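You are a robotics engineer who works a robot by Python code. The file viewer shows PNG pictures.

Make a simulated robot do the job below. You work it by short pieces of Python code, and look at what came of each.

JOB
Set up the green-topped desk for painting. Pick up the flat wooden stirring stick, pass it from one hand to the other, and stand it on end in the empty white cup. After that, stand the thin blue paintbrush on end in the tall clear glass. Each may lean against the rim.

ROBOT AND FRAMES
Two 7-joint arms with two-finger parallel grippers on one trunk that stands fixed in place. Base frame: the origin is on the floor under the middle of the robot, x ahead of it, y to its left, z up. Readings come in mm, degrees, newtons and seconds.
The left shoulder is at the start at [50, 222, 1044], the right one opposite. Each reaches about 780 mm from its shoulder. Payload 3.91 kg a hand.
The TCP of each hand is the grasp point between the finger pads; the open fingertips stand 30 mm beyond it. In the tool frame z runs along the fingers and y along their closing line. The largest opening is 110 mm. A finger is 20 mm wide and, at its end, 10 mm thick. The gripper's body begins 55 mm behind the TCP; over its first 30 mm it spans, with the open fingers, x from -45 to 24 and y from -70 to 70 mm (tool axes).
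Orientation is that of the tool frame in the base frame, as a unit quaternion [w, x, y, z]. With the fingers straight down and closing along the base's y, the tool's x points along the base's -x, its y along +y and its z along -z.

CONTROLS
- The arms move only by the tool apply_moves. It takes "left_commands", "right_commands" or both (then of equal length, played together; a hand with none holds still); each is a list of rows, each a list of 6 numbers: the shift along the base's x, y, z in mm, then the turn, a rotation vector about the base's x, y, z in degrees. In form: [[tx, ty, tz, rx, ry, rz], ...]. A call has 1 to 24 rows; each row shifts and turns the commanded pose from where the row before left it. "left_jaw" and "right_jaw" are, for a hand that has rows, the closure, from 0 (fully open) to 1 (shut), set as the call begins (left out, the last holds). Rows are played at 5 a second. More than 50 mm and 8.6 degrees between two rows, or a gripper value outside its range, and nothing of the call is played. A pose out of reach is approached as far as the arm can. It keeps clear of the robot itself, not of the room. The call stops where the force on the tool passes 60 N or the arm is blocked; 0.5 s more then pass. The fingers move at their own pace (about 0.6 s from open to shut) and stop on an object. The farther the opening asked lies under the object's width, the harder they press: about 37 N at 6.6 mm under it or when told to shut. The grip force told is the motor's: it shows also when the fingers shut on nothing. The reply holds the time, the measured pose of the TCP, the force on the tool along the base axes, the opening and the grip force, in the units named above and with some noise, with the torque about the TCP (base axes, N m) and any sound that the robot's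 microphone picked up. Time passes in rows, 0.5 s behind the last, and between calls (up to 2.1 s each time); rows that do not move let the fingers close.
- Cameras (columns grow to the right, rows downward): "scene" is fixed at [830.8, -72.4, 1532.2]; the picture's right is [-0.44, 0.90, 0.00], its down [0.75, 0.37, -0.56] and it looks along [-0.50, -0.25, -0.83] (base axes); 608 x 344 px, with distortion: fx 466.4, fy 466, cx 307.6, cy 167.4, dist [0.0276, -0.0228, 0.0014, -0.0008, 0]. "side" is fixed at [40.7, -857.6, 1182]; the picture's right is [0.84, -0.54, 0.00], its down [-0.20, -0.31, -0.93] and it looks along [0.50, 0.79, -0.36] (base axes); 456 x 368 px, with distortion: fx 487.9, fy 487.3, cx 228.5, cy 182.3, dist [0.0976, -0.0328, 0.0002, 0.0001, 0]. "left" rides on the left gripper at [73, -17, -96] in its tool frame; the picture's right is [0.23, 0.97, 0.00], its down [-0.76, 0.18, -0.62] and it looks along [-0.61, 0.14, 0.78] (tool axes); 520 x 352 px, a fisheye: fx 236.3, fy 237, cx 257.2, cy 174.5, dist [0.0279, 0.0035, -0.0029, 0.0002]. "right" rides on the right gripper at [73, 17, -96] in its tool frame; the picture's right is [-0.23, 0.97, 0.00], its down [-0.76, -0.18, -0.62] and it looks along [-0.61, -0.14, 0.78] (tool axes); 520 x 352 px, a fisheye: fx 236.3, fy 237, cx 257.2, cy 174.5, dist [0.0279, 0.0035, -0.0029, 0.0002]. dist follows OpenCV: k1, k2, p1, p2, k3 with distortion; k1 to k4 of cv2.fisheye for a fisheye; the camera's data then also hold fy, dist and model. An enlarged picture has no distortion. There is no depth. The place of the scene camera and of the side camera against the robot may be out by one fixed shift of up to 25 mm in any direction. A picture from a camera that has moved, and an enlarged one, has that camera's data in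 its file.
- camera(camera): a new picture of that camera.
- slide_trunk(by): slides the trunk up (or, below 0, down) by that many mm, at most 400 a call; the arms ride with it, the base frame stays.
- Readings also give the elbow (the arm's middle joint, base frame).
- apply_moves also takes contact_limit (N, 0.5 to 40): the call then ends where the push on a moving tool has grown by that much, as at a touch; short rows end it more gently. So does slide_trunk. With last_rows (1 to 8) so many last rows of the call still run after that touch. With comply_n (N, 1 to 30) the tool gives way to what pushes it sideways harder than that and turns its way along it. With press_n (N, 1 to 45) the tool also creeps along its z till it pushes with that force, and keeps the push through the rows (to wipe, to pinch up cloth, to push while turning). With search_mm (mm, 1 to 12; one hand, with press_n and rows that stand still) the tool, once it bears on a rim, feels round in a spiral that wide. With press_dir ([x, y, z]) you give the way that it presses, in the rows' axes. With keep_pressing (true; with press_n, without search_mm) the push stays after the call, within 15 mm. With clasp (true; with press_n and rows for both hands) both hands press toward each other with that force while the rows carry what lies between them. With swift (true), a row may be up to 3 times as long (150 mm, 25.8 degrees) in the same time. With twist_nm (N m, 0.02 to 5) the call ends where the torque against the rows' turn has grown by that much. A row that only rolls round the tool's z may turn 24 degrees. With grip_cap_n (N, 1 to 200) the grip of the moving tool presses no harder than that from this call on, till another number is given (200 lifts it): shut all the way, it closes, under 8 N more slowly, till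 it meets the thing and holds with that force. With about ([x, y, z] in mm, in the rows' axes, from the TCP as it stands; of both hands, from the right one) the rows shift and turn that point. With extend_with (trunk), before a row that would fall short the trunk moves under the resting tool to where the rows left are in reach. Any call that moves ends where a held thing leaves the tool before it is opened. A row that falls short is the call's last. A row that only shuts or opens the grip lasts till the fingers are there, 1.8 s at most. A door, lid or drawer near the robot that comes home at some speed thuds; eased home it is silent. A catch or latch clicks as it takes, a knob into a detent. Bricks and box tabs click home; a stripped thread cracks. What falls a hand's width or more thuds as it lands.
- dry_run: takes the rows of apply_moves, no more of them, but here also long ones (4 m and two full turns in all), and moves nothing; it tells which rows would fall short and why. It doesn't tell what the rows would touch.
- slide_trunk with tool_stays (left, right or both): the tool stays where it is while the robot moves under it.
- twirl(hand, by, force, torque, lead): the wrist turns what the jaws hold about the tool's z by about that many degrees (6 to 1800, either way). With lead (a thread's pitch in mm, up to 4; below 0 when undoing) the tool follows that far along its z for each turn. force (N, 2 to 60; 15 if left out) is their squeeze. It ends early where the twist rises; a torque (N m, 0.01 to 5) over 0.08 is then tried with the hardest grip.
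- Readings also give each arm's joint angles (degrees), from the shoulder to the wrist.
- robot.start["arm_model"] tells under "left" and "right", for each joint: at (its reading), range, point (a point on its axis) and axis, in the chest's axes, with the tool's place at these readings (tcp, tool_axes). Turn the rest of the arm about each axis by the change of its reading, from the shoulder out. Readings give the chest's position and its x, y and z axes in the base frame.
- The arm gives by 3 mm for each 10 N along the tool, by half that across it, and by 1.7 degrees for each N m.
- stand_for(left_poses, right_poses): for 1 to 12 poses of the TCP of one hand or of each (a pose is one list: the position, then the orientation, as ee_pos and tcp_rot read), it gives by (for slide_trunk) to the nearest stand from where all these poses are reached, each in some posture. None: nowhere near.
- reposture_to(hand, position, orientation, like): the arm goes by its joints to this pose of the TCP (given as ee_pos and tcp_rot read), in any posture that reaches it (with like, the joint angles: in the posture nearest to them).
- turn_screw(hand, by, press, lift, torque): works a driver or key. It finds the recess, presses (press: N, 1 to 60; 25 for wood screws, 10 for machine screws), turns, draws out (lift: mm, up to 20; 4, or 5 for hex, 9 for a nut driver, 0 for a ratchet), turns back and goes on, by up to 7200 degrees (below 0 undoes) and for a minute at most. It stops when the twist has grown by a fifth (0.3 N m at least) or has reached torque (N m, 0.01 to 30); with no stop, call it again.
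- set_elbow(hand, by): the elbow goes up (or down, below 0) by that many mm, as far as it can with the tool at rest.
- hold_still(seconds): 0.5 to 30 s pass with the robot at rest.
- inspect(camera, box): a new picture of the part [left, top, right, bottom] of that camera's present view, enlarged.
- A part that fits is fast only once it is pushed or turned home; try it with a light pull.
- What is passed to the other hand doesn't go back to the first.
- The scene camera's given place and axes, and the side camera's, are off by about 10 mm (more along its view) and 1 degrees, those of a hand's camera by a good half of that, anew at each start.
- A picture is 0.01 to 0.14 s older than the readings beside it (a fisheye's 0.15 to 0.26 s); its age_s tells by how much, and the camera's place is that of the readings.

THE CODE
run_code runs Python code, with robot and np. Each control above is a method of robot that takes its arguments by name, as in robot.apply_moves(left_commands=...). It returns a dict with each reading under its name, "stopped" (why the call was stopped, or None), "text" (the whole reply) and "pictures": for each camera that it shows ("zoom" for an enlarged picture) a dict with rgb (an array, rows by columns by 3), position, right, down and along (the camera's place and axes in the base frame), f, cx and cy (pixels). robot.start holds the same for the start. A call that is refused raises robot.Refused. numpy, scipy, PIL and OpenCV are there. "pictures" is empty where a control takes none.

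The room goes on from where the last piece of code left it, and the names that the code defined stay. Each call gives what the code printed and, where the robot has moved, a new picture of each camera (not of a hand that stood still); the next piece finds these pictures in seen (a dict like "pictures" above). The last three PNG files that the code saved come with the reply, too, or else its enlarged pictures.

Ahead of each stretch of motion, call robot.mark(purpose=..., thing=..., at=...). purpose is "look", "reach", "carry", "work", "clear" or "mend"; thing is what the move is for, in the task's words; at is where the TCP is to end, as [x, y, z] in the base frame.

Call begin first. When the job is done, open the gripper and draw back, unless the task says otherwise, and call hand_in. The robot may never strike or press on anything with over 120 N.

Request:
begin()

```text
The code runs in /workdir/runs/start0.
time: 0.0
left_ee_pos: [427.6, -10.6, 1018.4]
left_tcp_rot: [0.0, 0.0, 1.0, 0.0]
left_wrist_force: [0.8, 0.0, -0.3]
left_moment: [-0.01, -0.01, 0.01]
left_gripper_width: 110.0
left_grip_force: 0.0
left_joint angles: [100.5, 7.9, -72.1, 80.2, -82.5, 110.7, -104.7]
left_elbow: [342.8, 248.7, 1105.0]
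right_ee_pos: [280.4, -370.2, 1002.1]
right_tcp_rot: [0.0, 0.0, 1.0, 0.0]
right_wrist_force: [-0.2, 0.6, 0.4]
right_moment: [-0.03, 0.0, -0.04]
right_gripper_width: 109.9
right_grip_force: 0.1
right_joint angles: [21.0, 124.6, -8.2, 123.6, 125.4, -84.9, 22.9]
right_elbow: [11.7, -468.6, 1206.9]
trunk travel left (down, up): [-286.0, 197.0]
chest position: [-0.6, -0.6, 1043.8]
chest axes: [[1.0, 0.0004, 0.0], [-0.0004, 1.0, 0.0], [0.0, 0.0, 1.0]]
at 0 s; pictures: scene, right, left, side
```

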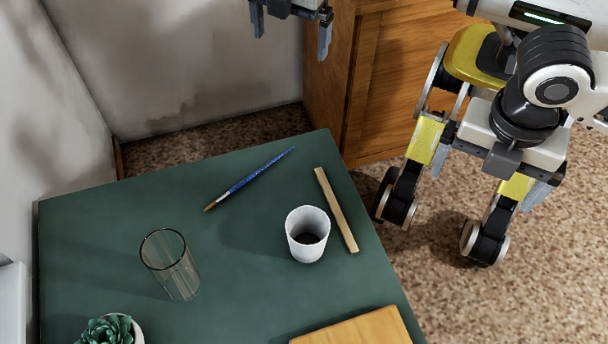

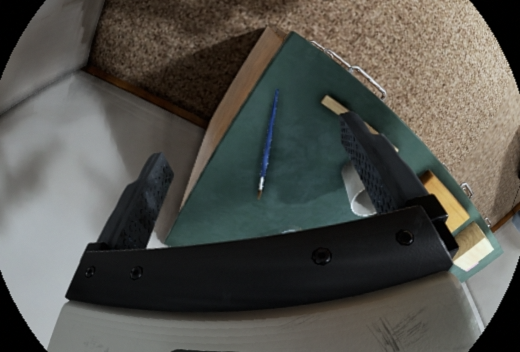

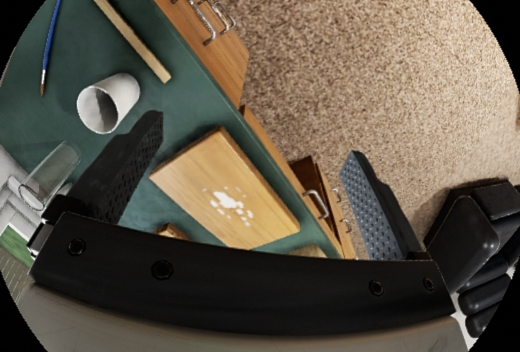

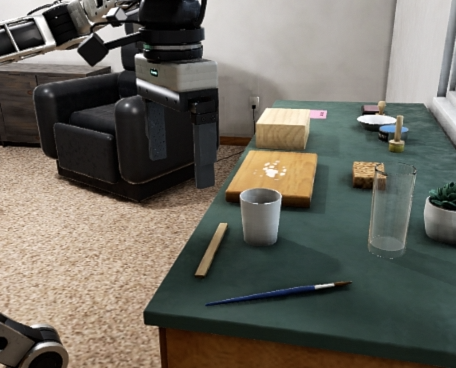

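```python
import numpy as np, cv2
from PIL import Image
s=robot.start
print(s.keys())
for k,v in s['pictures'].items():
    print(k,{a:(b if a!='rgb' else b.shape) for a,b in v.items()})
print(s['arm_model'])
print(s['text'])
for k,v in s['pictures'].items():
    if k in('scene','side','right'):
        Image.fromarray(v['rgb']).resize((v['rgb'].shape[1]*3,v['rgb'].shape[0]*3),Image.LANCZOS).save(f'{k}0.png')
```

```text
dict_keys(['stopped', 'text', 'time', 'left_ee_pos', 'left_tcp_rot', 'left_wrist_force', 'left_moment', 'left_gripper_width', 'left_grip_force', 'left_joint angles', 'left_elbow', 'right_ee_pos', 'right_tcp_rot', 'right_wrist_force', 'right_moment', 'right_gripper_width', 'right_grip_force', 'right_joint angles', 'right_elbow', 'trunk travel left (down, up)', 'chest position', 'chest axes', 'pictures', 'arm_model'])
scene {'position': array([ 830.8,  -72.4, 1532.2]), 'right': array([-0.4409,  0.8976,  0.    ]), 'down': array([ 0.7454,  0.3661, -0.5571]), 'along': array([-0.5   , -0.2456, -0.8305]), 'f': 466.4, 'cx': 307.6, 'cy': 167.4, 'fy': 466.0, 'dist': array([ 0.0276, -0.0228,  0.0014, -0.0008,  0.    ]), 'model': 'radial', 'age_s': 0.022, 'rgb': (344, 608, 3)}
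right {'position': array([ 208.2, -354.7, 1098.2]), 'right': array([ 0.2259,  0.9741, -0.0012]), 'down': array([ 0.7619, -0.1759,  0.6233]), 'along': array([ 0.6071, -0.1418, -0.782 ]), 'f': 236.3, 'cx': 257.2, 'cy': 174.5, 'fy': 237.0, 'dist': array([ 0.0279,  0.0035, -0.0029,  0.0002]), 'model': 'fisheye', 'age_s': 0.17, 'rgb': (352, 520, 3)}
left {'position': array([ 355.2,  -25.9, 1114.9]), 'right': array([-2.272e-01,  9.738e-01,  4.000e-04]), 'down': array([0.7622, 0.1775, 0.6226]), 'along': array([ 0.6063,  0.1418, -0.7825]), 'f': 236.3, 'cx': 257.2, 'cy': 174.5, 'fy': 237.0, 'dist': array([ 0.0279,  0.0035, -0.0029,  0.0002]), 'model': 'fisheye', 'age_s': 0.214, 'rgb': (352, 520, 3)}
side {'position': array([  40.7, -857.6, 1182. ]), 'right': array([ 0.8437, -0.5368,  0.    ]), 'down': array([-0.1956, -0.3074, -0.9312]), 'along': array([ 0.4999,  0.7857, -0.3644]), 'f': 487.9, 'cx': 228.5, 'cy': 182.3, 'fy': 487.3, 'dist': array([ 0.0976, -0.0328,  0.0002,  0.0001,  0.    ]), 'model': 'radial', 'age_s': 0.043, 'rgb': (368, 456, 3)}
{'left': {'at': [100.48, 7.95, -72.05, 80.24, -82.51, 110.66, -104.69], 'range': [[-66.0, 170.0], [-23.0, 147.0], [-147.0, 147.0], [2.0, 144.0], [-164.0, 164.0], [-115.0, 115.0], [-172.0, 172.0]], 'point': [[50.0, 157.8, 0.0], [50.0, 222.2, 0.0], [136.9, 234.6, 16.1], [341.3, 244.5, 60.1], [382.1, 167.1, 95.1], [428.6, -10.2, 164.1], [428.6, -10.2, 109.1]], 'axis': [[0.0, -1.0, 0.0], [-0.1818, 0.0, 0.9833], [-0.9739, -0.1383, -0.1801], [0.2149, -0.3051, -0.9277], [-0.2374, 0.9051, -0.3527], [0.9673, 0.2538, 0.0001], [-0.0001, -0.0001, 1.0]], 'slides': [False, False, False, False, False, False, False], 'tcp': [428.6, -10.2, -25.9], 'tool_axes': [[-1.0, -0.0002, -0.0001], [-0.0002, 1.0, 0.0001], [0.0001, 0.0001, -1.0]]}, 'right': {'at': [21.01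, 124.57, -8.16, 123.58, 125.43, -84.93, 22.92], 'range': [[-66.0, 170.0], [-23.0, 147.0], [-147.0, 147.0], [2.0, 144.0], [-164.0, 164.0], [-115.0, 115.0], [-172.0, 172.0]], 'point': [[50.0, -157.8, 0.0], [50.0, -222.2, 0.0], [31.8, -295.8, 47.3], [8.8, -468.9, 162.6], [100.6, -447.7, 166.0], [280.2, -371.7, 148.7], [280.2, -371.7, 93.7]], 'axis': [[0.0, -1.0, 0.0], [-0.9335, 0.0, -0.3586], [-0.2035, -0.8234, 0.5297], [-0.1599, 0.5617, 0.8117], [0.9173, 0.3883, -0.0881], [0.3899, -0.9209, -0.0001], [0.0002, 0.0002, -1.0]], 'slides': [False, False, False, False, False, False, False], 'tcp': [280.3, -371.6, -41.3], 'tool_axes': [[-1.0, -0.0004, -0.0002], [-0.0004, 1.0, 0.0002], [0.0002, 0.0002, -1.0]]}}
time: 0.0
left_ee_pos: [427.6, -10.6, 1018.4]
left_tcp_rot: [0.0, 0.0, 1.0, 0.0]
left_wrist_force: [0.8, 0.0, -0.3]
left_moment: [-0.01, -0.01, 0.01]
left_gripper_width: 110.0
left_grip_force: 0.0
left_joint angles: [100.5, 7.9, -72.1, 80.2, -82.5, 110.7, -104.7]
left_elbow: [342.8, 248.7, 1105.0]
right_ee_pos: [280.4, -370.2, 1002.1]
right_tcp_rot: [0.0, 0.0, 1.0, 0.0]
right_wrist_force: [-0.2, 0.6, 0.4]
right_moment: [-0.03, 0.0, -0.04]
right_gripper_width: 109.9
right_grip_force: 0.1
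right_joint angles: [21.0, 124.6, -8.2, 123.6, 125.4, -84.9, 22.9]
right_elbow: [11.7, -468.6, 1206.9]
trunk travel left (down, up): [-286.0, 197.0]
chest position: [-0.6, -0.6, 1043.8]
chest axes: [[1.0, 0.0004, 0.0], [-0.0004, 1.0, 0.0], [0.0, 0.0, 1.0]]
at 0 s; pictures: scene0.png, right0.png, side0.png
```

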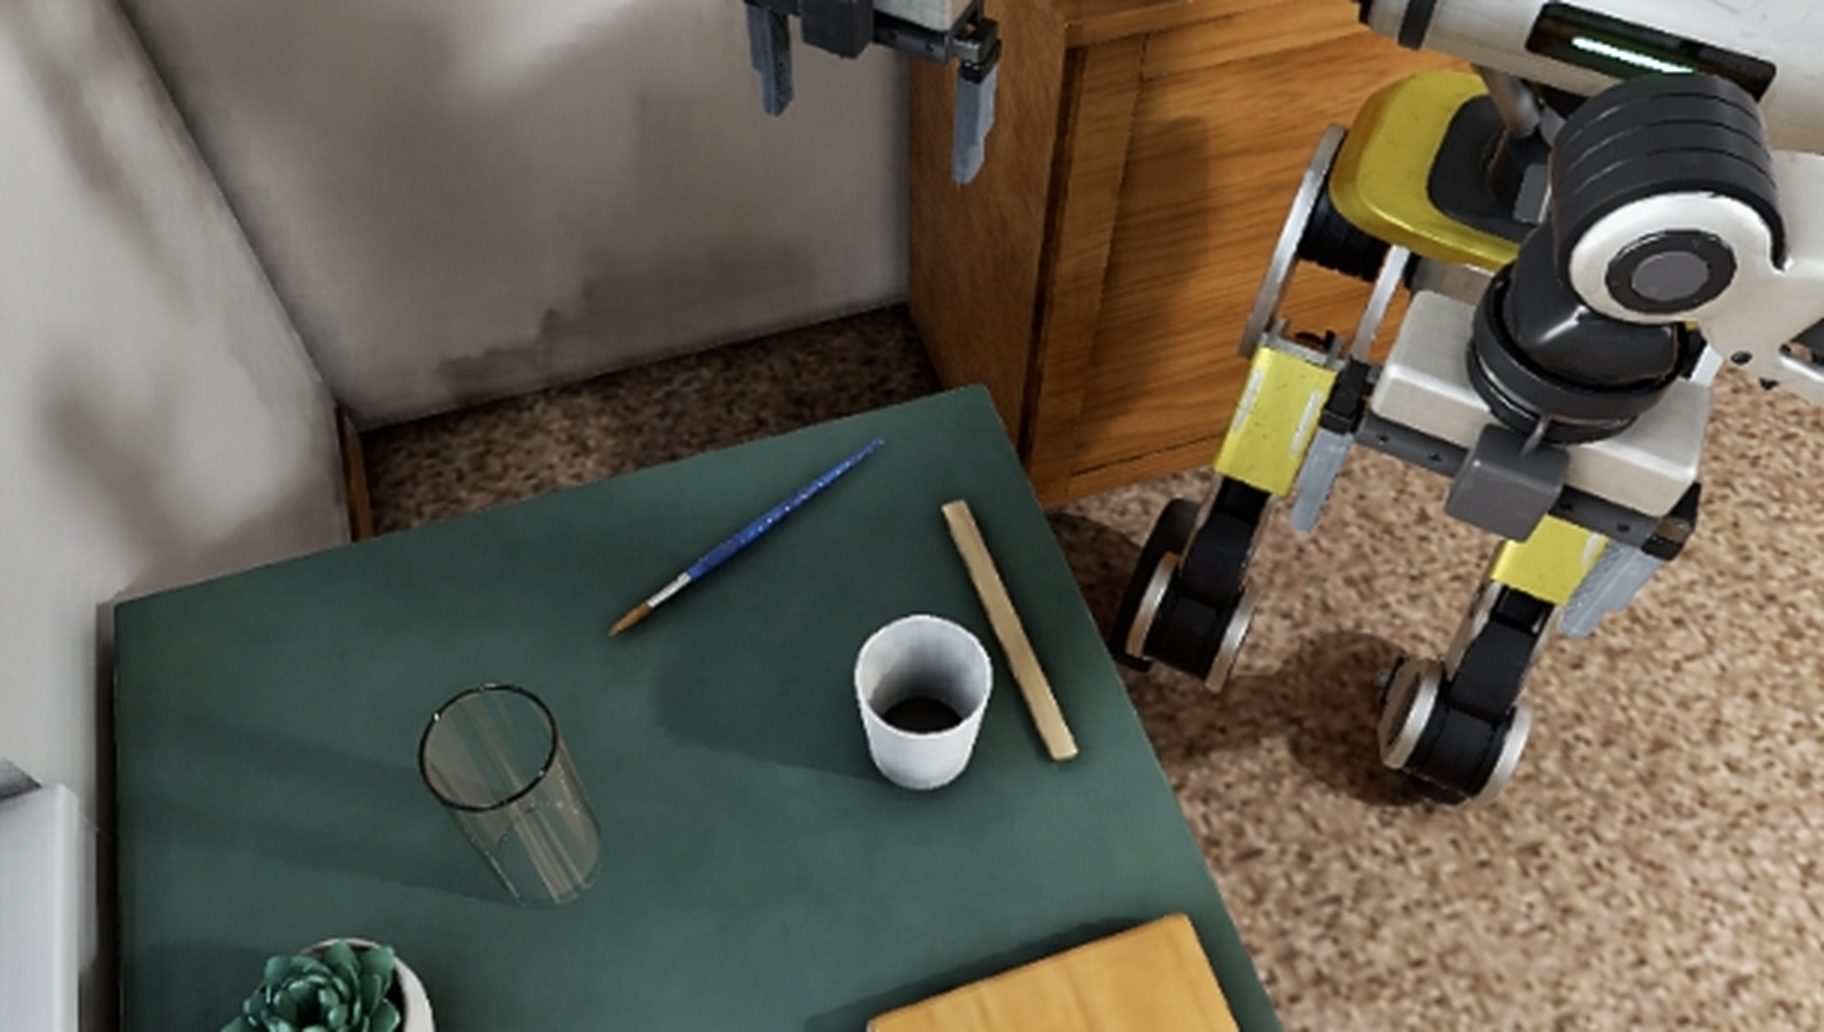

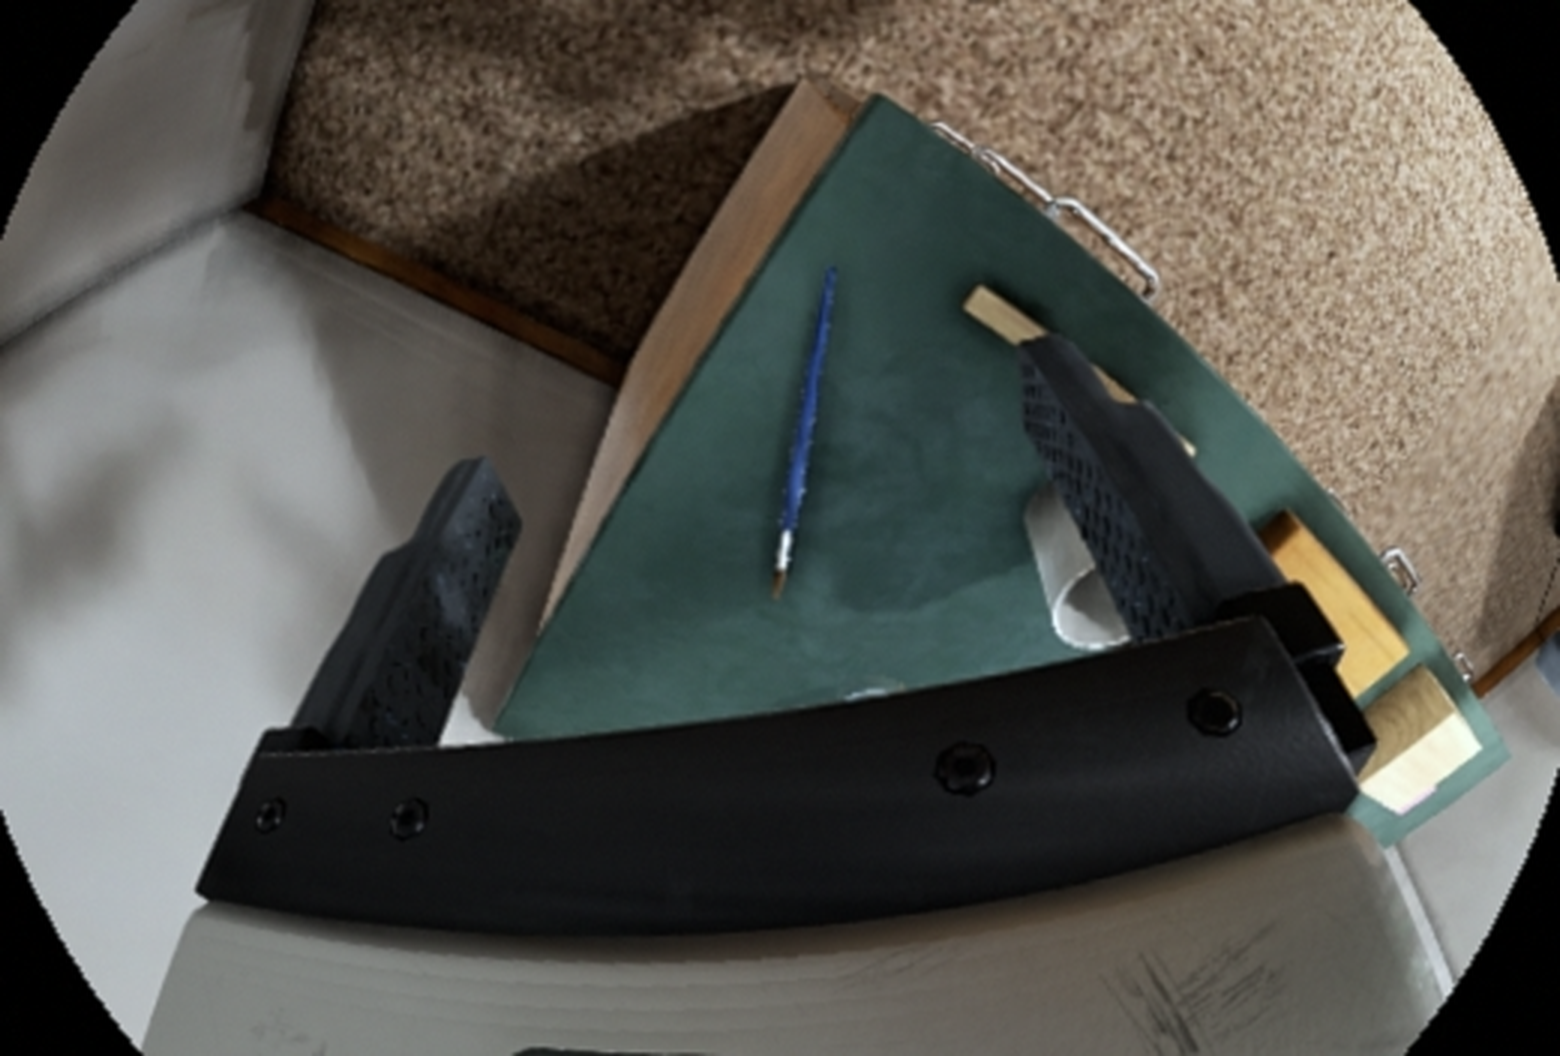

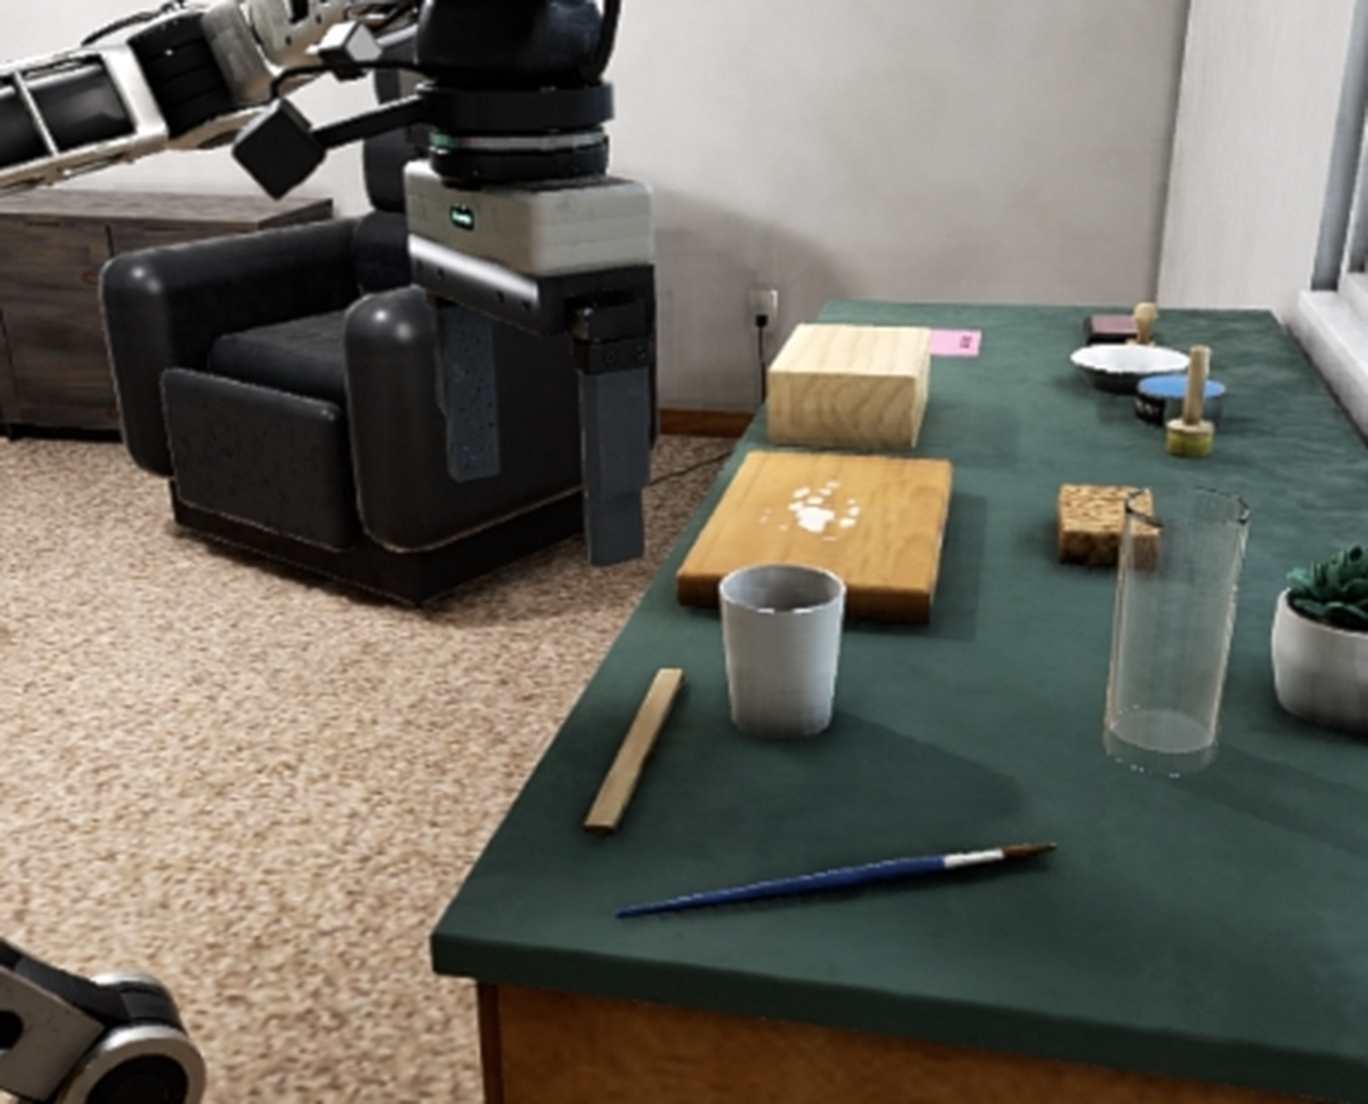

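```python
Z={}
def zoom(name,cam,box):
    r=robot.inspect(camera=cam,box=box)
    p=r['pictures']['zoom']; Z[name]=p
    Image.fromarray(p['rgb']).save(name+'.png')
    print(name,{a:(b if a!='rgb' else b.shape) for a,b in p.items()})
    return p
zoom('z1','scene',[270,155,380,275])
zoom('z2','side',[180,175,300,290])
zoom('z3','left',[50,0,200,150])
```

```text
z1 {'position': array([ 830.8,  -72.4, 1532.2]), 'right': array([-0.4409,  0.8976,  0.    ]), 'down': array([ 0.7454,  0.3661, -0.5571]), 'along': array([-0.5   , -0.2456, -0.8305]), 'f': 1345.2, 'cx': 253.7, 'cy': 35.7, 'age_s': 0.022, 'rgb': (346, 608, 3)}
z2 {'position': array([  40.7, -857.6, 1182. ]), 'right': array([ 0.8437, -0.5368,  0.    ]), 'down': array([-0.1956, -0.3074, -0.9312]), 'along': array([ 0.4999,  0.7857, -0.3644]), 'f': 1585.5, 'cx': 190.8, 'cy': 23.7, 'age_s': 0.043, 'rgb': (373, 456, 3)}
z3 {'position': array([ 355.2,  -25.9, 1114.9]), 'right': array([-2.272e-01,  9.738e-01,  4.000e-04]), 'down': array([0.7622, 0.1775, 0.6226]), 'along': array([ 0.6063,  0.1418, -0.7825]), 'f': 405.3, 'cx': 620.1, 'cy': 541.6, 'age_s': 0.214, 'rgb': (520, 520, 3)}
at 0 s; pictures: z1.png, z2.png, z3.png
```

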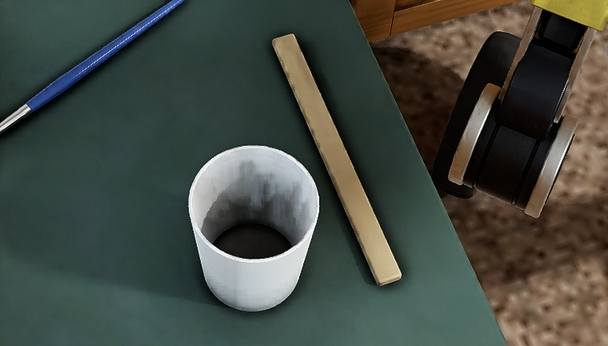

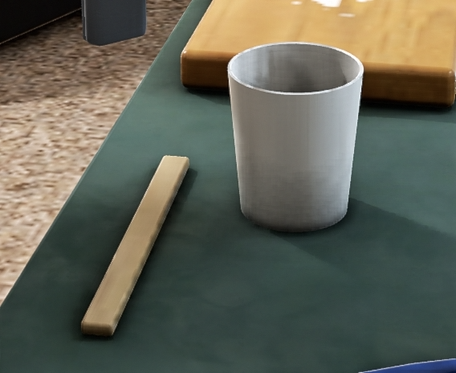

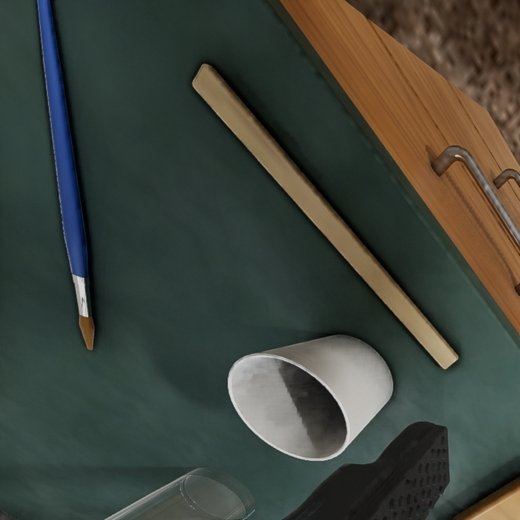

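```python
def up(name,k=2):
    p=Z[name]; Image.fromarray(p['rgb']).resize((p['rgb'].shape[1]*k,p['rgb'].shape[0]*k),Image.LANCZOS).save(name+'.png')
zoom('z4','scene',[190,120,370,222]); up('z4')
zoom('z5','side',[135,200,365,345]); up('z5')
zoom('z6','right',[235,20,415,215]); up('z6')
```

```text
z4 {'position': array([ 830.8,  -72.4, 1532.2]), 'right': array([-0.4409,  0.8976,  0.    ]), 'down': array([ 0.7454,  0.3661, -0.5571]), 'along': array([-0.5   , -0.2456, -0.8305]), 'f': 1578.5, 'cx': 396.9, 'cy': 160.5, 'age_s': 0.022, 'rgb': (346, 608, 3)}
z5 {'position': array([  40.7, -857.6, 1182. ]), 'right': array([ 0.8437, -0.5368,  0.    ]), 'down': array([-0.1956, -0.3074, -0.9312]), 'along': array([ 0.4999,  0.7857, -0.3644]), 'f': 973.1, 'cx': 185.7, 'cy': 7.8, 'age_s': 0.043, 'rgb': (373, 456, 3)}
z6 {'position': array([ 208.2, -354.7, 1098.2]), 'right': array([ 0.2259,  0.9741, -0.0012]), 'down': array([ 0.7619, -0.1759,  0.6233]), 'along': array([ 0.6071, -0.1418, -0.782 ]), 'f': 471.9, 'cx': 67.7, 'cy': 425.2, 'age_s': 0.17, 'rgb': (520, 520, 3)}
at 0 s; pictures: z4.png, z5.png, z6.png
```

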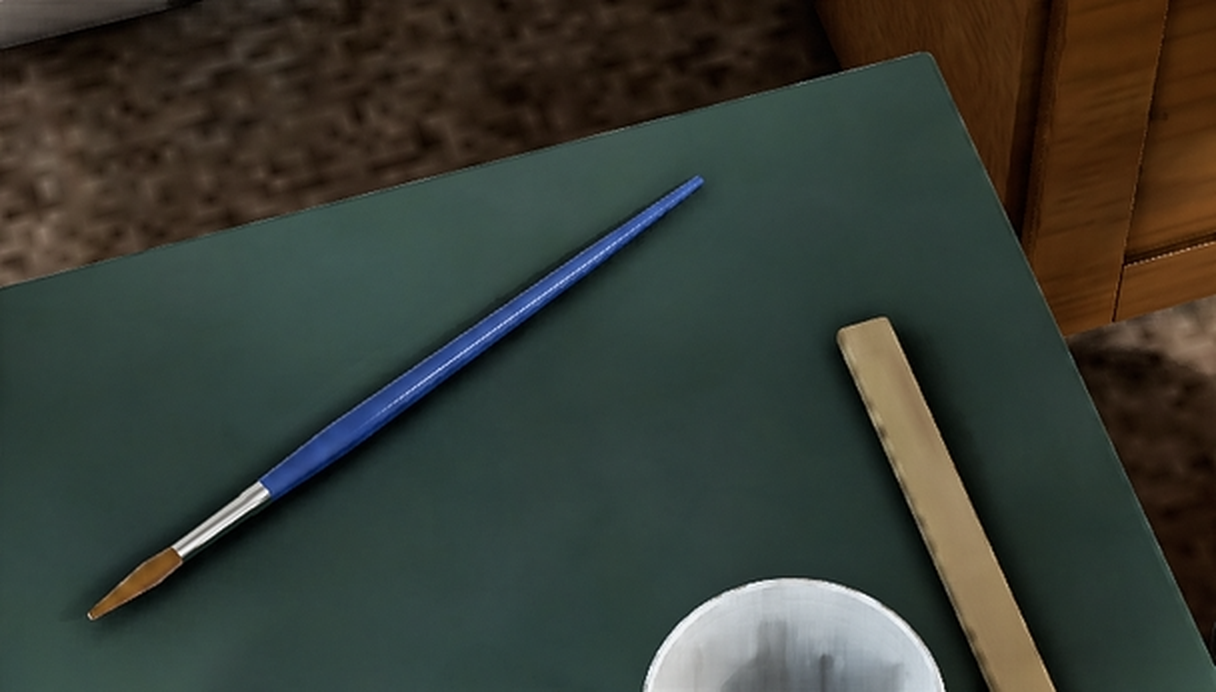

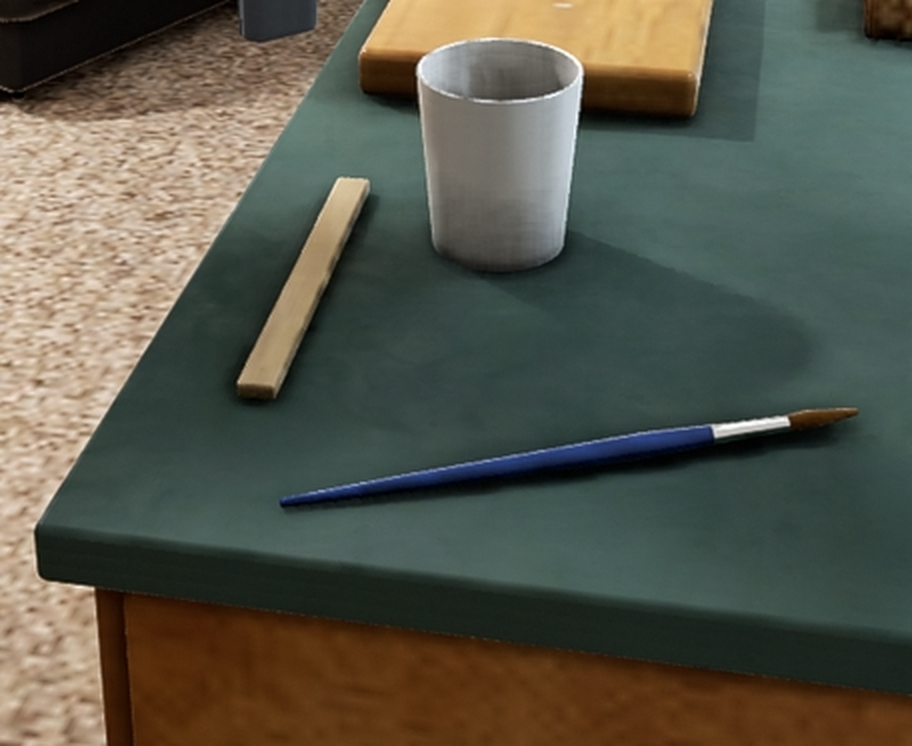

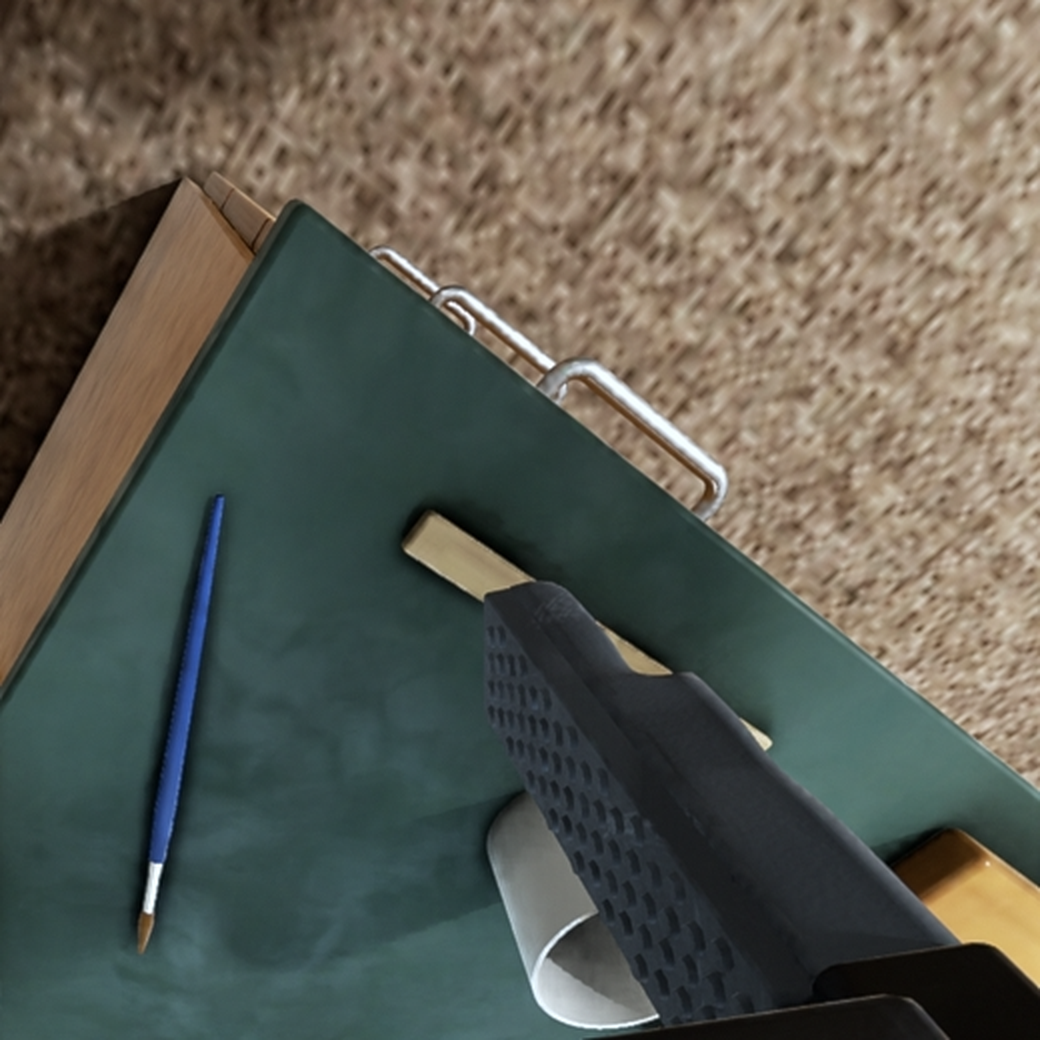

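```python
zoom('z7','scene',[100,215,260,305]); up('z7')
zoom('z8','side',[330,150,456,265]); up('z8')
zoom('z9','side',[120,80,260,195]); up('z9')
```

```text
z7 {'position': array([ 830.8,  -72.4, 1532.2]), 'right': array([-0.4409,  0.8976,  0.    ]), 'down': array([ 0.7454,  0.3661, -0.5571]), 'along': array([-0.5   , -0.2456, -0.8305]), 'f': 1784.7, 'cx': 789.3, 'cy': -180.1, 'age_s': 0.022, 'rgb': (346, 608, 3)}
z8 {'position': array([  40.7, -857.6, 1182. ]), 'right': array([ 0.8437, -0.5368,  0.    ]), 'down': array([-0.1956, -0.3074, -0.9312]), 'along': array([ 0.4999,  0.7857, -0.3644]), 'f': 1588.8, 'cx': -280.3, 'cy': 104.6, 'age_s': 0.043, 'rgb': (373, 456, 3)}
z9 {'position': array([  40.7, -857.6, 1182. ]), 'right': array([ 0.8437, -0.5368,  0.    ]), 'down': array([-0.1956, -0.3074, -0.9312]), 'along': array([ 0.4999,  0.7857, -0.3644]), 'f': 1584.4, 'cx': 352.1, 'cy': 331.1, 'age_s': 0.043, 'rgb': (373, 456, 3)}
at 0 s; pictures: z7.png, z8.png, z9.png
```

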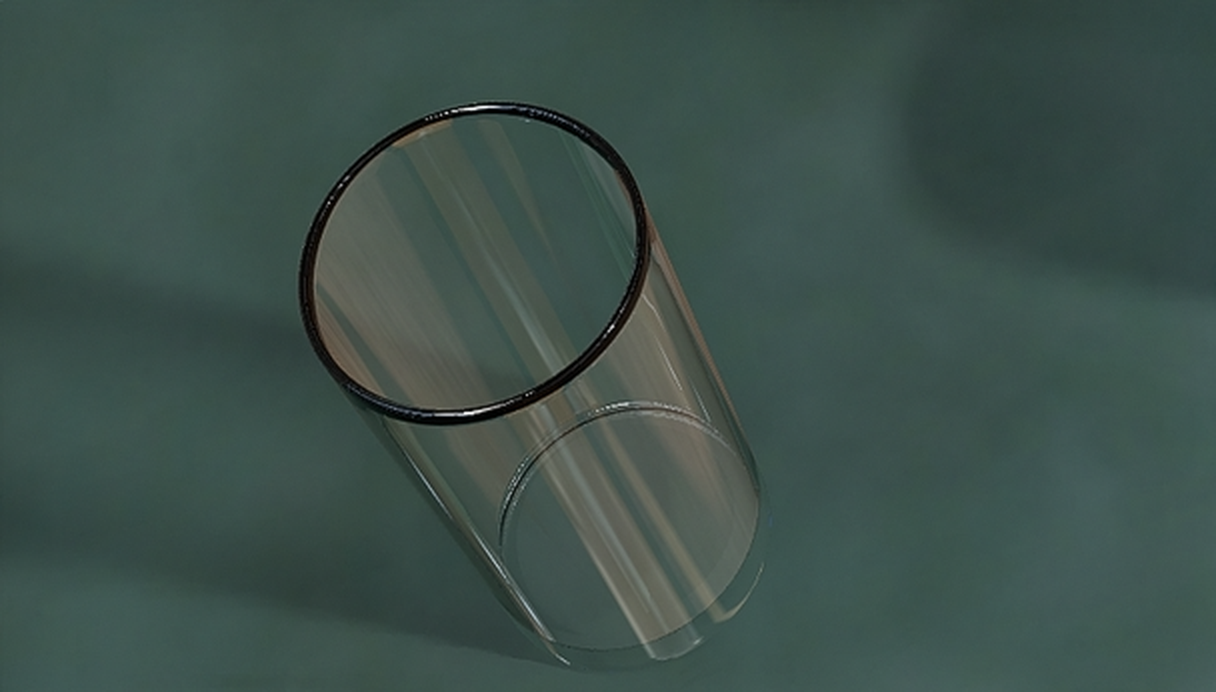

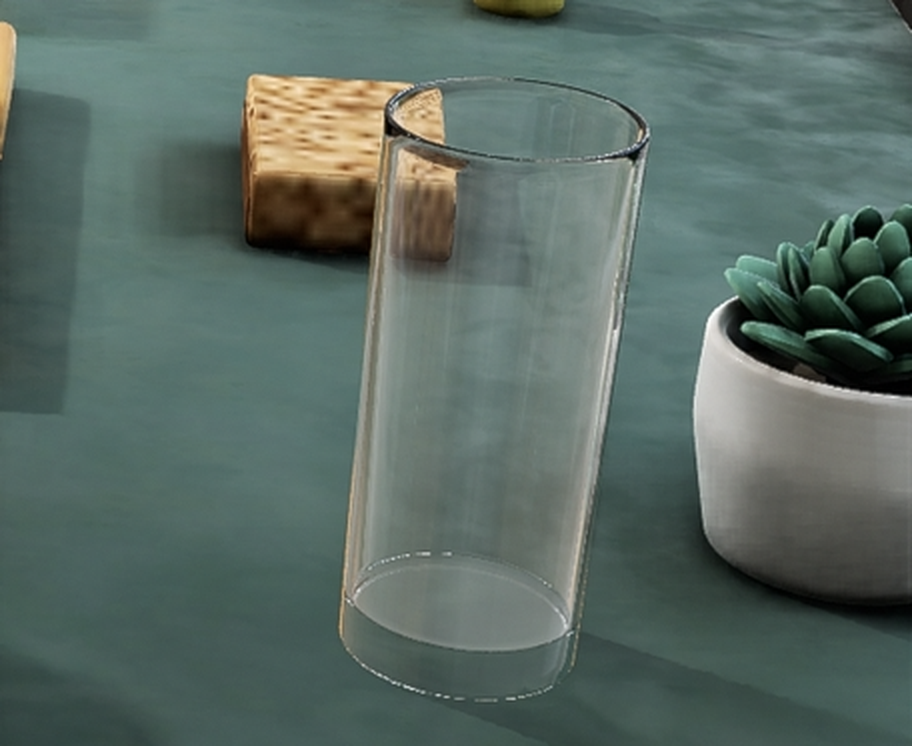

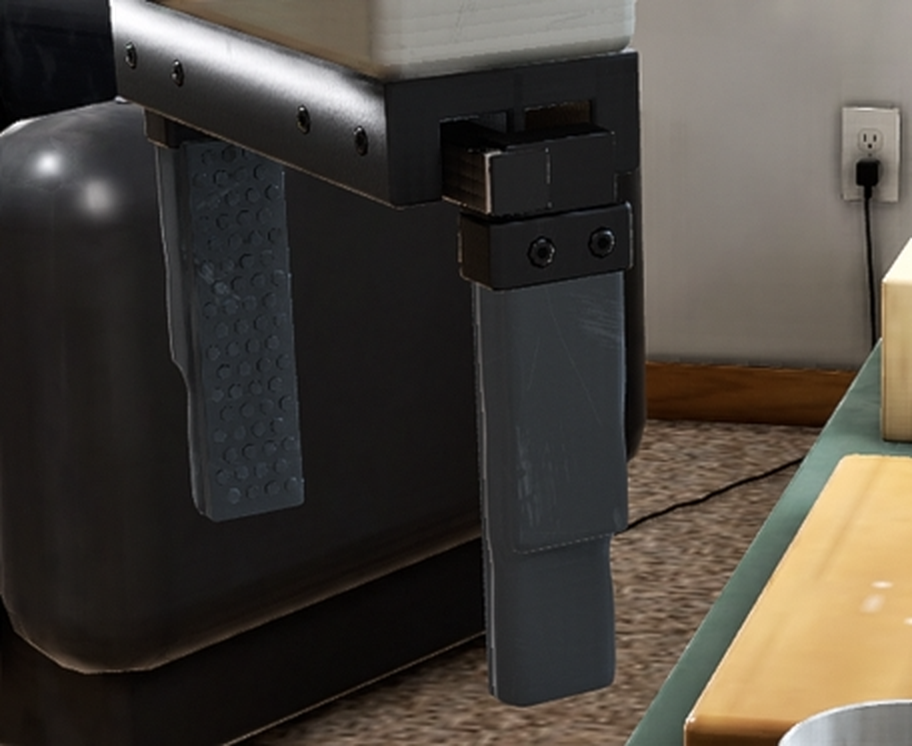

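```python
zoom('z10','scene',[230,0,360,73]); up('z10')
zoom('z11','scene',[410,120,590,222]); up('z11')
up('z3')
```

```text
z10 {'position': array([ 830.8,  -72.4, 1532.2]), 'right': array([-0.4409,  0.8976,  0.    ]), 'down': array([ 0.7454,  0.3661, -0.5571]), 'along': array([-0.5   , -0.2456, -0.8305]), 'f': 2183.4, 'cx': 362.6, 'cy': 785.1, 'age_s': 0.022, 'rgb': (346, 608, 3)}
z11 {'position': array([ 830.8,  -72.4, 1532.2]), 'right': array([-0.4409,  0.8976,  0.    ]), 'down': array([ 0.7454,  0.3661, -0.5571]), 'along': array([-0.5   , -0.2456, -0.8305]), 'f': 1581.4, 'cx': -345.6, 'cy': 160.6, 'age_s': 0.022, 'rgb': (346, 608, 3)}
at 0 s; pictures: z10.png, z11.png, z3.png
```

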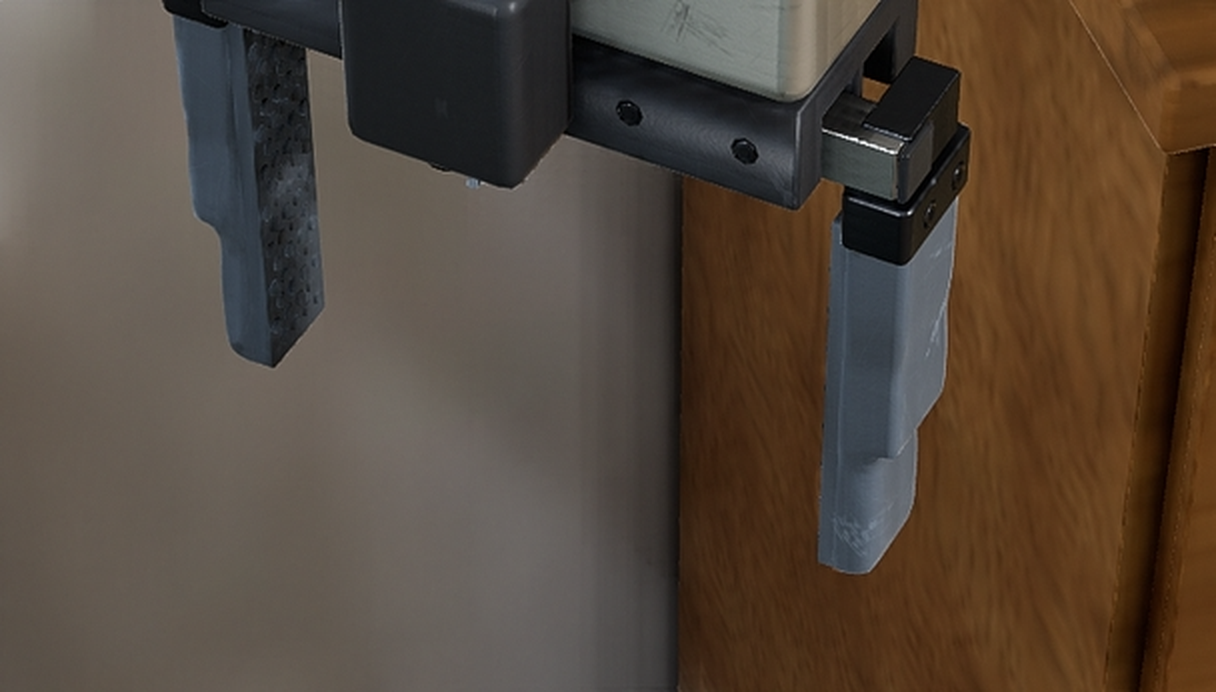

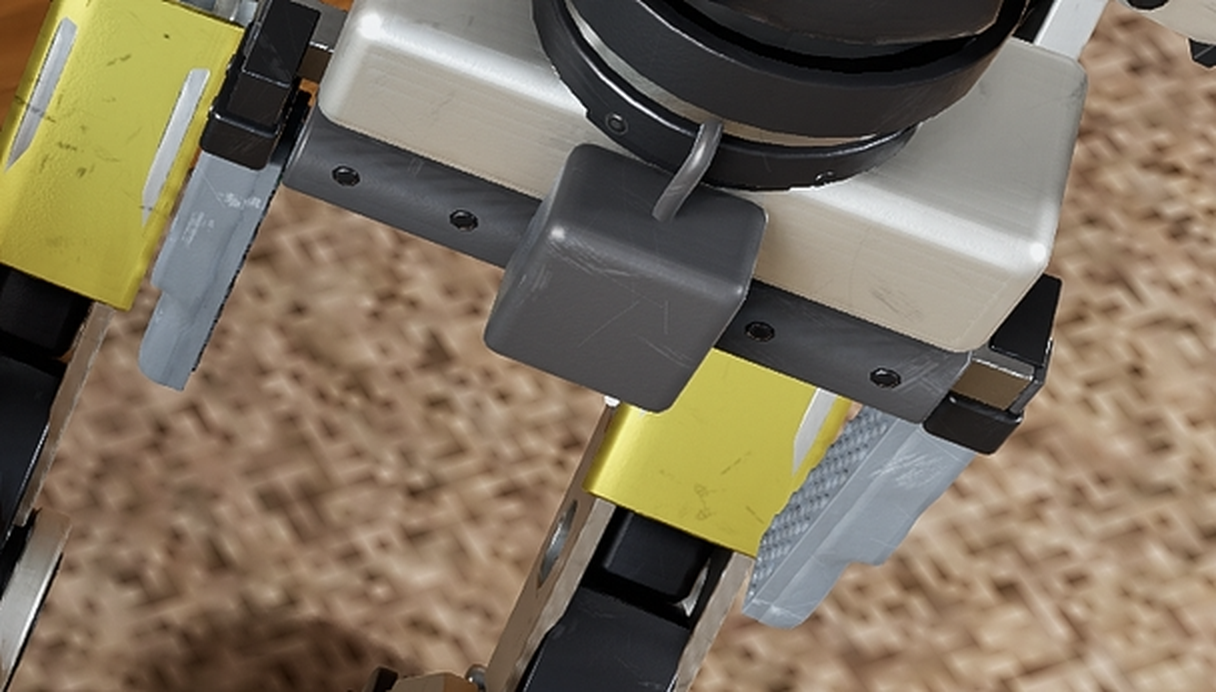

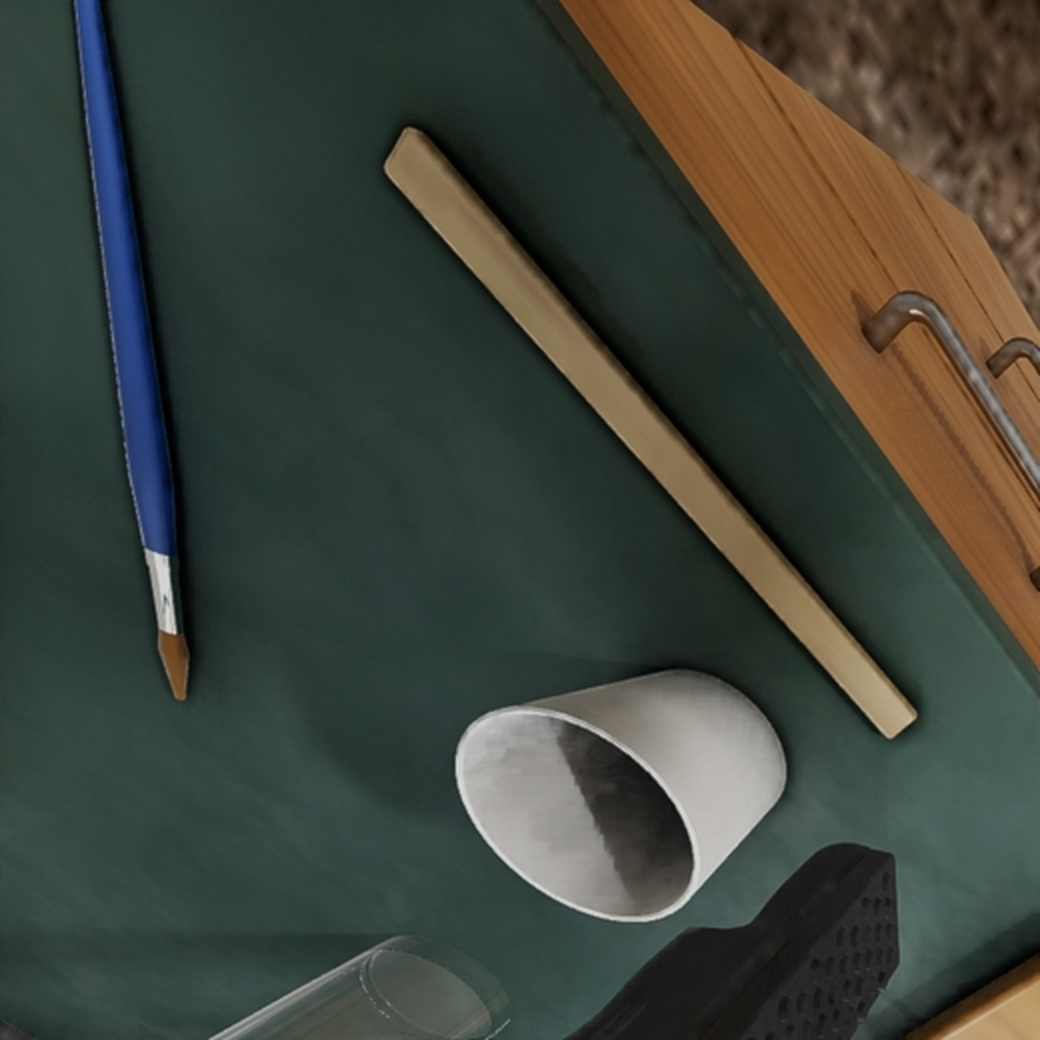

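```python
from scipy.spatial.transform import Rotation as Rot
from scipy.optimize import least_squares
np.set_printoptions(precision=1,suppress=True)
def q2R(q): return Rot.from_quat([q[1],q[2],q[3],q[0]]).as_matrix()
def R2q(R):
    q=Rot.from_matrix(R).as_quat(); return [q[3],q[0],q[1],q[2]]
camof={'z1':'scene','z2':'side','z3':'left','z4':'scene','z5':'side','z6':'right','z7':'scene','z8':'side','z9':'side','z10':'scene','z11':'scene'}
CN=['scene','side','left','right']
def campose(p,c):
    R=np.array([p['right'],p['down'],p['along']]).T
    U,_,V=np.linalg.svd(R); R=U@V
    return p['position']+R@c[:3], R@Rot.from_rotvec(np.radians(c[3:])).as_matrix()
def proj(p,c,X):
    o,R=campose(p,c); v=(np.atleast_2d(X)-o)@R
    x=v[:,0]/v[:,2]; y=v[:,1]/v[:,2]
    m=p.get('model')
    if m=='fisheye':
        rr=np.hypot(v[:,0],v[:,1]); th=np.arctan2(rr,v[:,2]); k=p['dist']
        td=th*(1+k[0]*th**2+k[1]*th**4+k[2]*th**6+k[3]*th**8); x=td*v[:,0]/rr; y=td*v[:,1]/rr
    elif m=='radial':
        k=p['dist']; r2=x*x+y*y; d=1+k[0]*r2+k[1]*r2*r2
        x,y=x*d+2*k[2]*x*y+k[3]*(r2+2*x*x), y*d+k[2]*(r2+2*y*y)+2*k[3]*x*y
    return np.stack([p['f']*x+p['cx'],p.get('fy',p['f'])*y+p['cy']],1)
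def h(u,v,k=2): return ((u+.5)/k-.5,(v+.5)/k-.5)
obs=[('A','z4',h(862.5,323.5)),('A','z1',(283,36.5)),('B','z1',(389.5,277.5)),('A','z2',(97,323)),('B','z2',(176,156.5)),('A','z3',h(396.5,148)),('B','z3',h(902,726)),('A','z6',h(421,533)),
('H','z4',h(700,179)),('H','z5',h(281,502)),('H','z6',h(220,495)),
('T','z4',h(89,617)),('T','z5',h(858,411)),('T','z6',h(141,952)),('T','z3',h(181,699)),
('F','z4',h(266,490)),('F','z5',h(713,432)),('F','z6',h(156,863)),('F','z3',h(160,552)),
('G','z4',h(177,553)),('G','z5',h(790,422)),('G','z6',h(148,913)),('G','z3',h(170,632)),
('D','z4',h(930,52)),('D','z5',h(36,530)),('D','z6',h(298,201))]
rp=np.array(s['right_ee_pos']); lp=np.array(s['left_ee_pos'])
known=[(rp+[10,-55,-30],'z10',h(275,367)),(rp+[-10,-55,-30],'z10',h(325,305)),(rp+[10,55,-30],'z10',h(819,562)),
(lp+[10,-55,-30],'z11',h(183,390)),(lp+[10,55,-30],'z11',h(743,612)),
(rp+[-10,55,-30],'z9',h(212,520)),(rp+[10,55,-30],'z9',h(304,504)),(rp+[-10,-55,-30],'z9',h(490,697)),
(rp+[-10,55,-30],'z6',h(485,595)),(rp+[10,55,-30],'z6',h(486,712)),
(lp+[-10,-55,-30],'z3',h(893,853)),(lp+[10,-55,-30],'z3',h(898,960))]
circ=[('cup','z1',[(189,203),(255,145.5),(320,200),(255,262)]),('cup','z2',[(227.5,66),(296,42),(364,68),(296,95)]),
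('cup','z3',[h(*a) for a in [(455,765),(520,706),(698,865),(640,921)]]),
('gl','z7',[h(*a) for a in [(299,287),(497,101),(650,240),(450,425)]]),('gl','z8',[h(*a) for a in [(386,112),(500,77),(649,128),(540,163)]])]
def solve(obs,known,circ,verbose=True):
    names=sorted({o[0] for o in obs}); cn=sorted({c[0] for c in circ})
    ang=np.linspace(0,2*np.pi,720)
    def unpack(x):
        C={n:x[6*i:6*i+6] for i,n in enumerate(CN)}
        P={n:x[24+3*i:27+3*i] for i,n in enumerate(names)}
        b=24+3*len(names)
        K={n:x[b+4*i:b+4*i+4] for i,n in enumerate(cn)}
        return C,P,K
    def res(x):
        C,P,K=unpack(x); r=[]
        for n in CN:
            sg=[15]*3+[1]*3 if n in('scene','side') else [4]*3+[.6]*3
            r+=list(C[n]/sg)
        for n,z,uv in obs: r+=list((proj(Z[z],C[camof[z]],P[n])[0]-uv)/1.0)
        for X,z,uv in known:
            d=np.linalg.norm(X-Z[z]['position']); sg=np.hypot(1,1.0*Z[z]['f']/d)
            r+=list((proj(Z[z],C[camof[z]],X)[0]-uv)/sg)
        for n,z,pts in circ:
            k=K[n]; c=proj(Z[z],C[camof[z]],np.stack([k[0]+k[3]*np.cos(ang),k[1]+k[3]*np.sin(ang),k[2]+0*ang],1))
            for uv in pts:
                i=np.argmin(np.linalg.norm(c[:-1]-uv,axis=1)); t=c[i+1]-c[i]; t/=np.linalg.norm(t); e=uv-c[i]
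                r.append(t[0]*e[1]-t[1]*e[0])
        return np.array(r)
    def tri(l):
        A=np.zeros((3,3)); b=np.zeros(3)
        for z,uv in l:
            p=Z[z]; d=p['along']+p['right']*(uv[0]-p['cx'])/p['f']+p['down']*(uv[1]-p['cy'])/p['f']; d/=np.linalg.norm(d)
            M=np.eye(3)-np.outer(d,d); A+=M; b+=M@p['position']
        return np.linalg.solve(A,b)
    x0=[0.]*24
    for n in names: x0+=list(tri([(z,uv) for m,z,uv in obs if m==n]))
    for n in cn: x0+=list(tri([(z,np.mean(p,0)) for m,z,p in circ if m==n]))+[36]
    so=least_squares(res,np.array(x0),loss='soft_l1')
    C,P,K=unpack(so.x)
    sd=np.sqrt(np.diag(np.linalg.inv(so.jac.T@so.jac))); _,Ps,Ks=unpack(sd)
    if verbose:
        for n in CN: print(n,np.round(C[n],2).tolist())
        for n in P: print(n,P[n],Ps[n])
        for n in K: print(n,K[n],Ks[n])
        print(so.fun[24:])
    return C,P,K
C,P,K=solve(obs,known,circ)
print(np.linalg.norm(P['A']-P['B']),np.linalg.norm(P['H']-P['T']))
```

```text
scene [1.65, 2.13, 19.61, 0.15, 0.35, -0.64]
side [-1.03, 12.74, 0.0, 0.09, -0.11, 0.32]
left [-0.61, -4.36, 13.69, -0.22, -0.76, -0.05]
right [5.54, -3.64, 4.71, -0.14, 0.12, 0.29]
A [ 352.3 -277.2  757.5] [1.4 1.1 1.3]
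B [ 481.4 -142.7  756.9] [1.6 1.1 1.7]
D [ 245.5 -305.9  748.1] [1.5 1.3 1.7]
F [ 479.  -401.1  758.3] [1.4 1.3 1.9]
G [ 507.4 -412.   758.8] [1.5 1.4 2. ]
H [ 324.4 -344.7  752.7] [1.4 1.1 1.5]
T [ 534.3 -421.9  758.7] [1.5 1.5 2.1]
cup [ 509.2 -222.   835.8   36.7] [1.1 0.9 1.4 0.3]
gl [ 664.4 -373.6  901.8   31.9] [1.1 2.  2.4 0.2]
[ 0.4 -0.2  0.1 -0.1  0.6  0.1 -0.1 -0.   0.   0.2 -0.   0.5 -0.6  0.2
 -0.8 -0.1  0.5 -0.   0.1  0.1 -0.3  0.2  0.8 -0.2  0.4  0.5 -0.2  0.9
  0.1  0.2 -0.7  0.4 -0.3 -0.2  0.8 -0.5 -0.3 -0.2 -0.8  0.4 -0.6 -0.5
  0.  -0.7 -0.1 -0.3 -0.6 -0.2 -0.4  0.3  0.7  0.2  0.4  0.4  1.  -0.1
 -0.6 -0.3  0.4  0.3 -0.3 -0.   0.7  0.3  0.8 -0.  -0.3  0.1  0.1 -1.
 -0.   0.5 -0.1 -0.9  0.   0.8 -0.2 -0.7  0.6 -0.2  0.5 -0.1  0.4  0.4
  0.2 -0.4 -0.8  0.1 -0.2  1.1 -0.2  0.9 -0.9  0.2 -1.1  0.2]
186.52618301513655 223.6937953787548
at 0 s; pictures: none, as the robot has not moved
```

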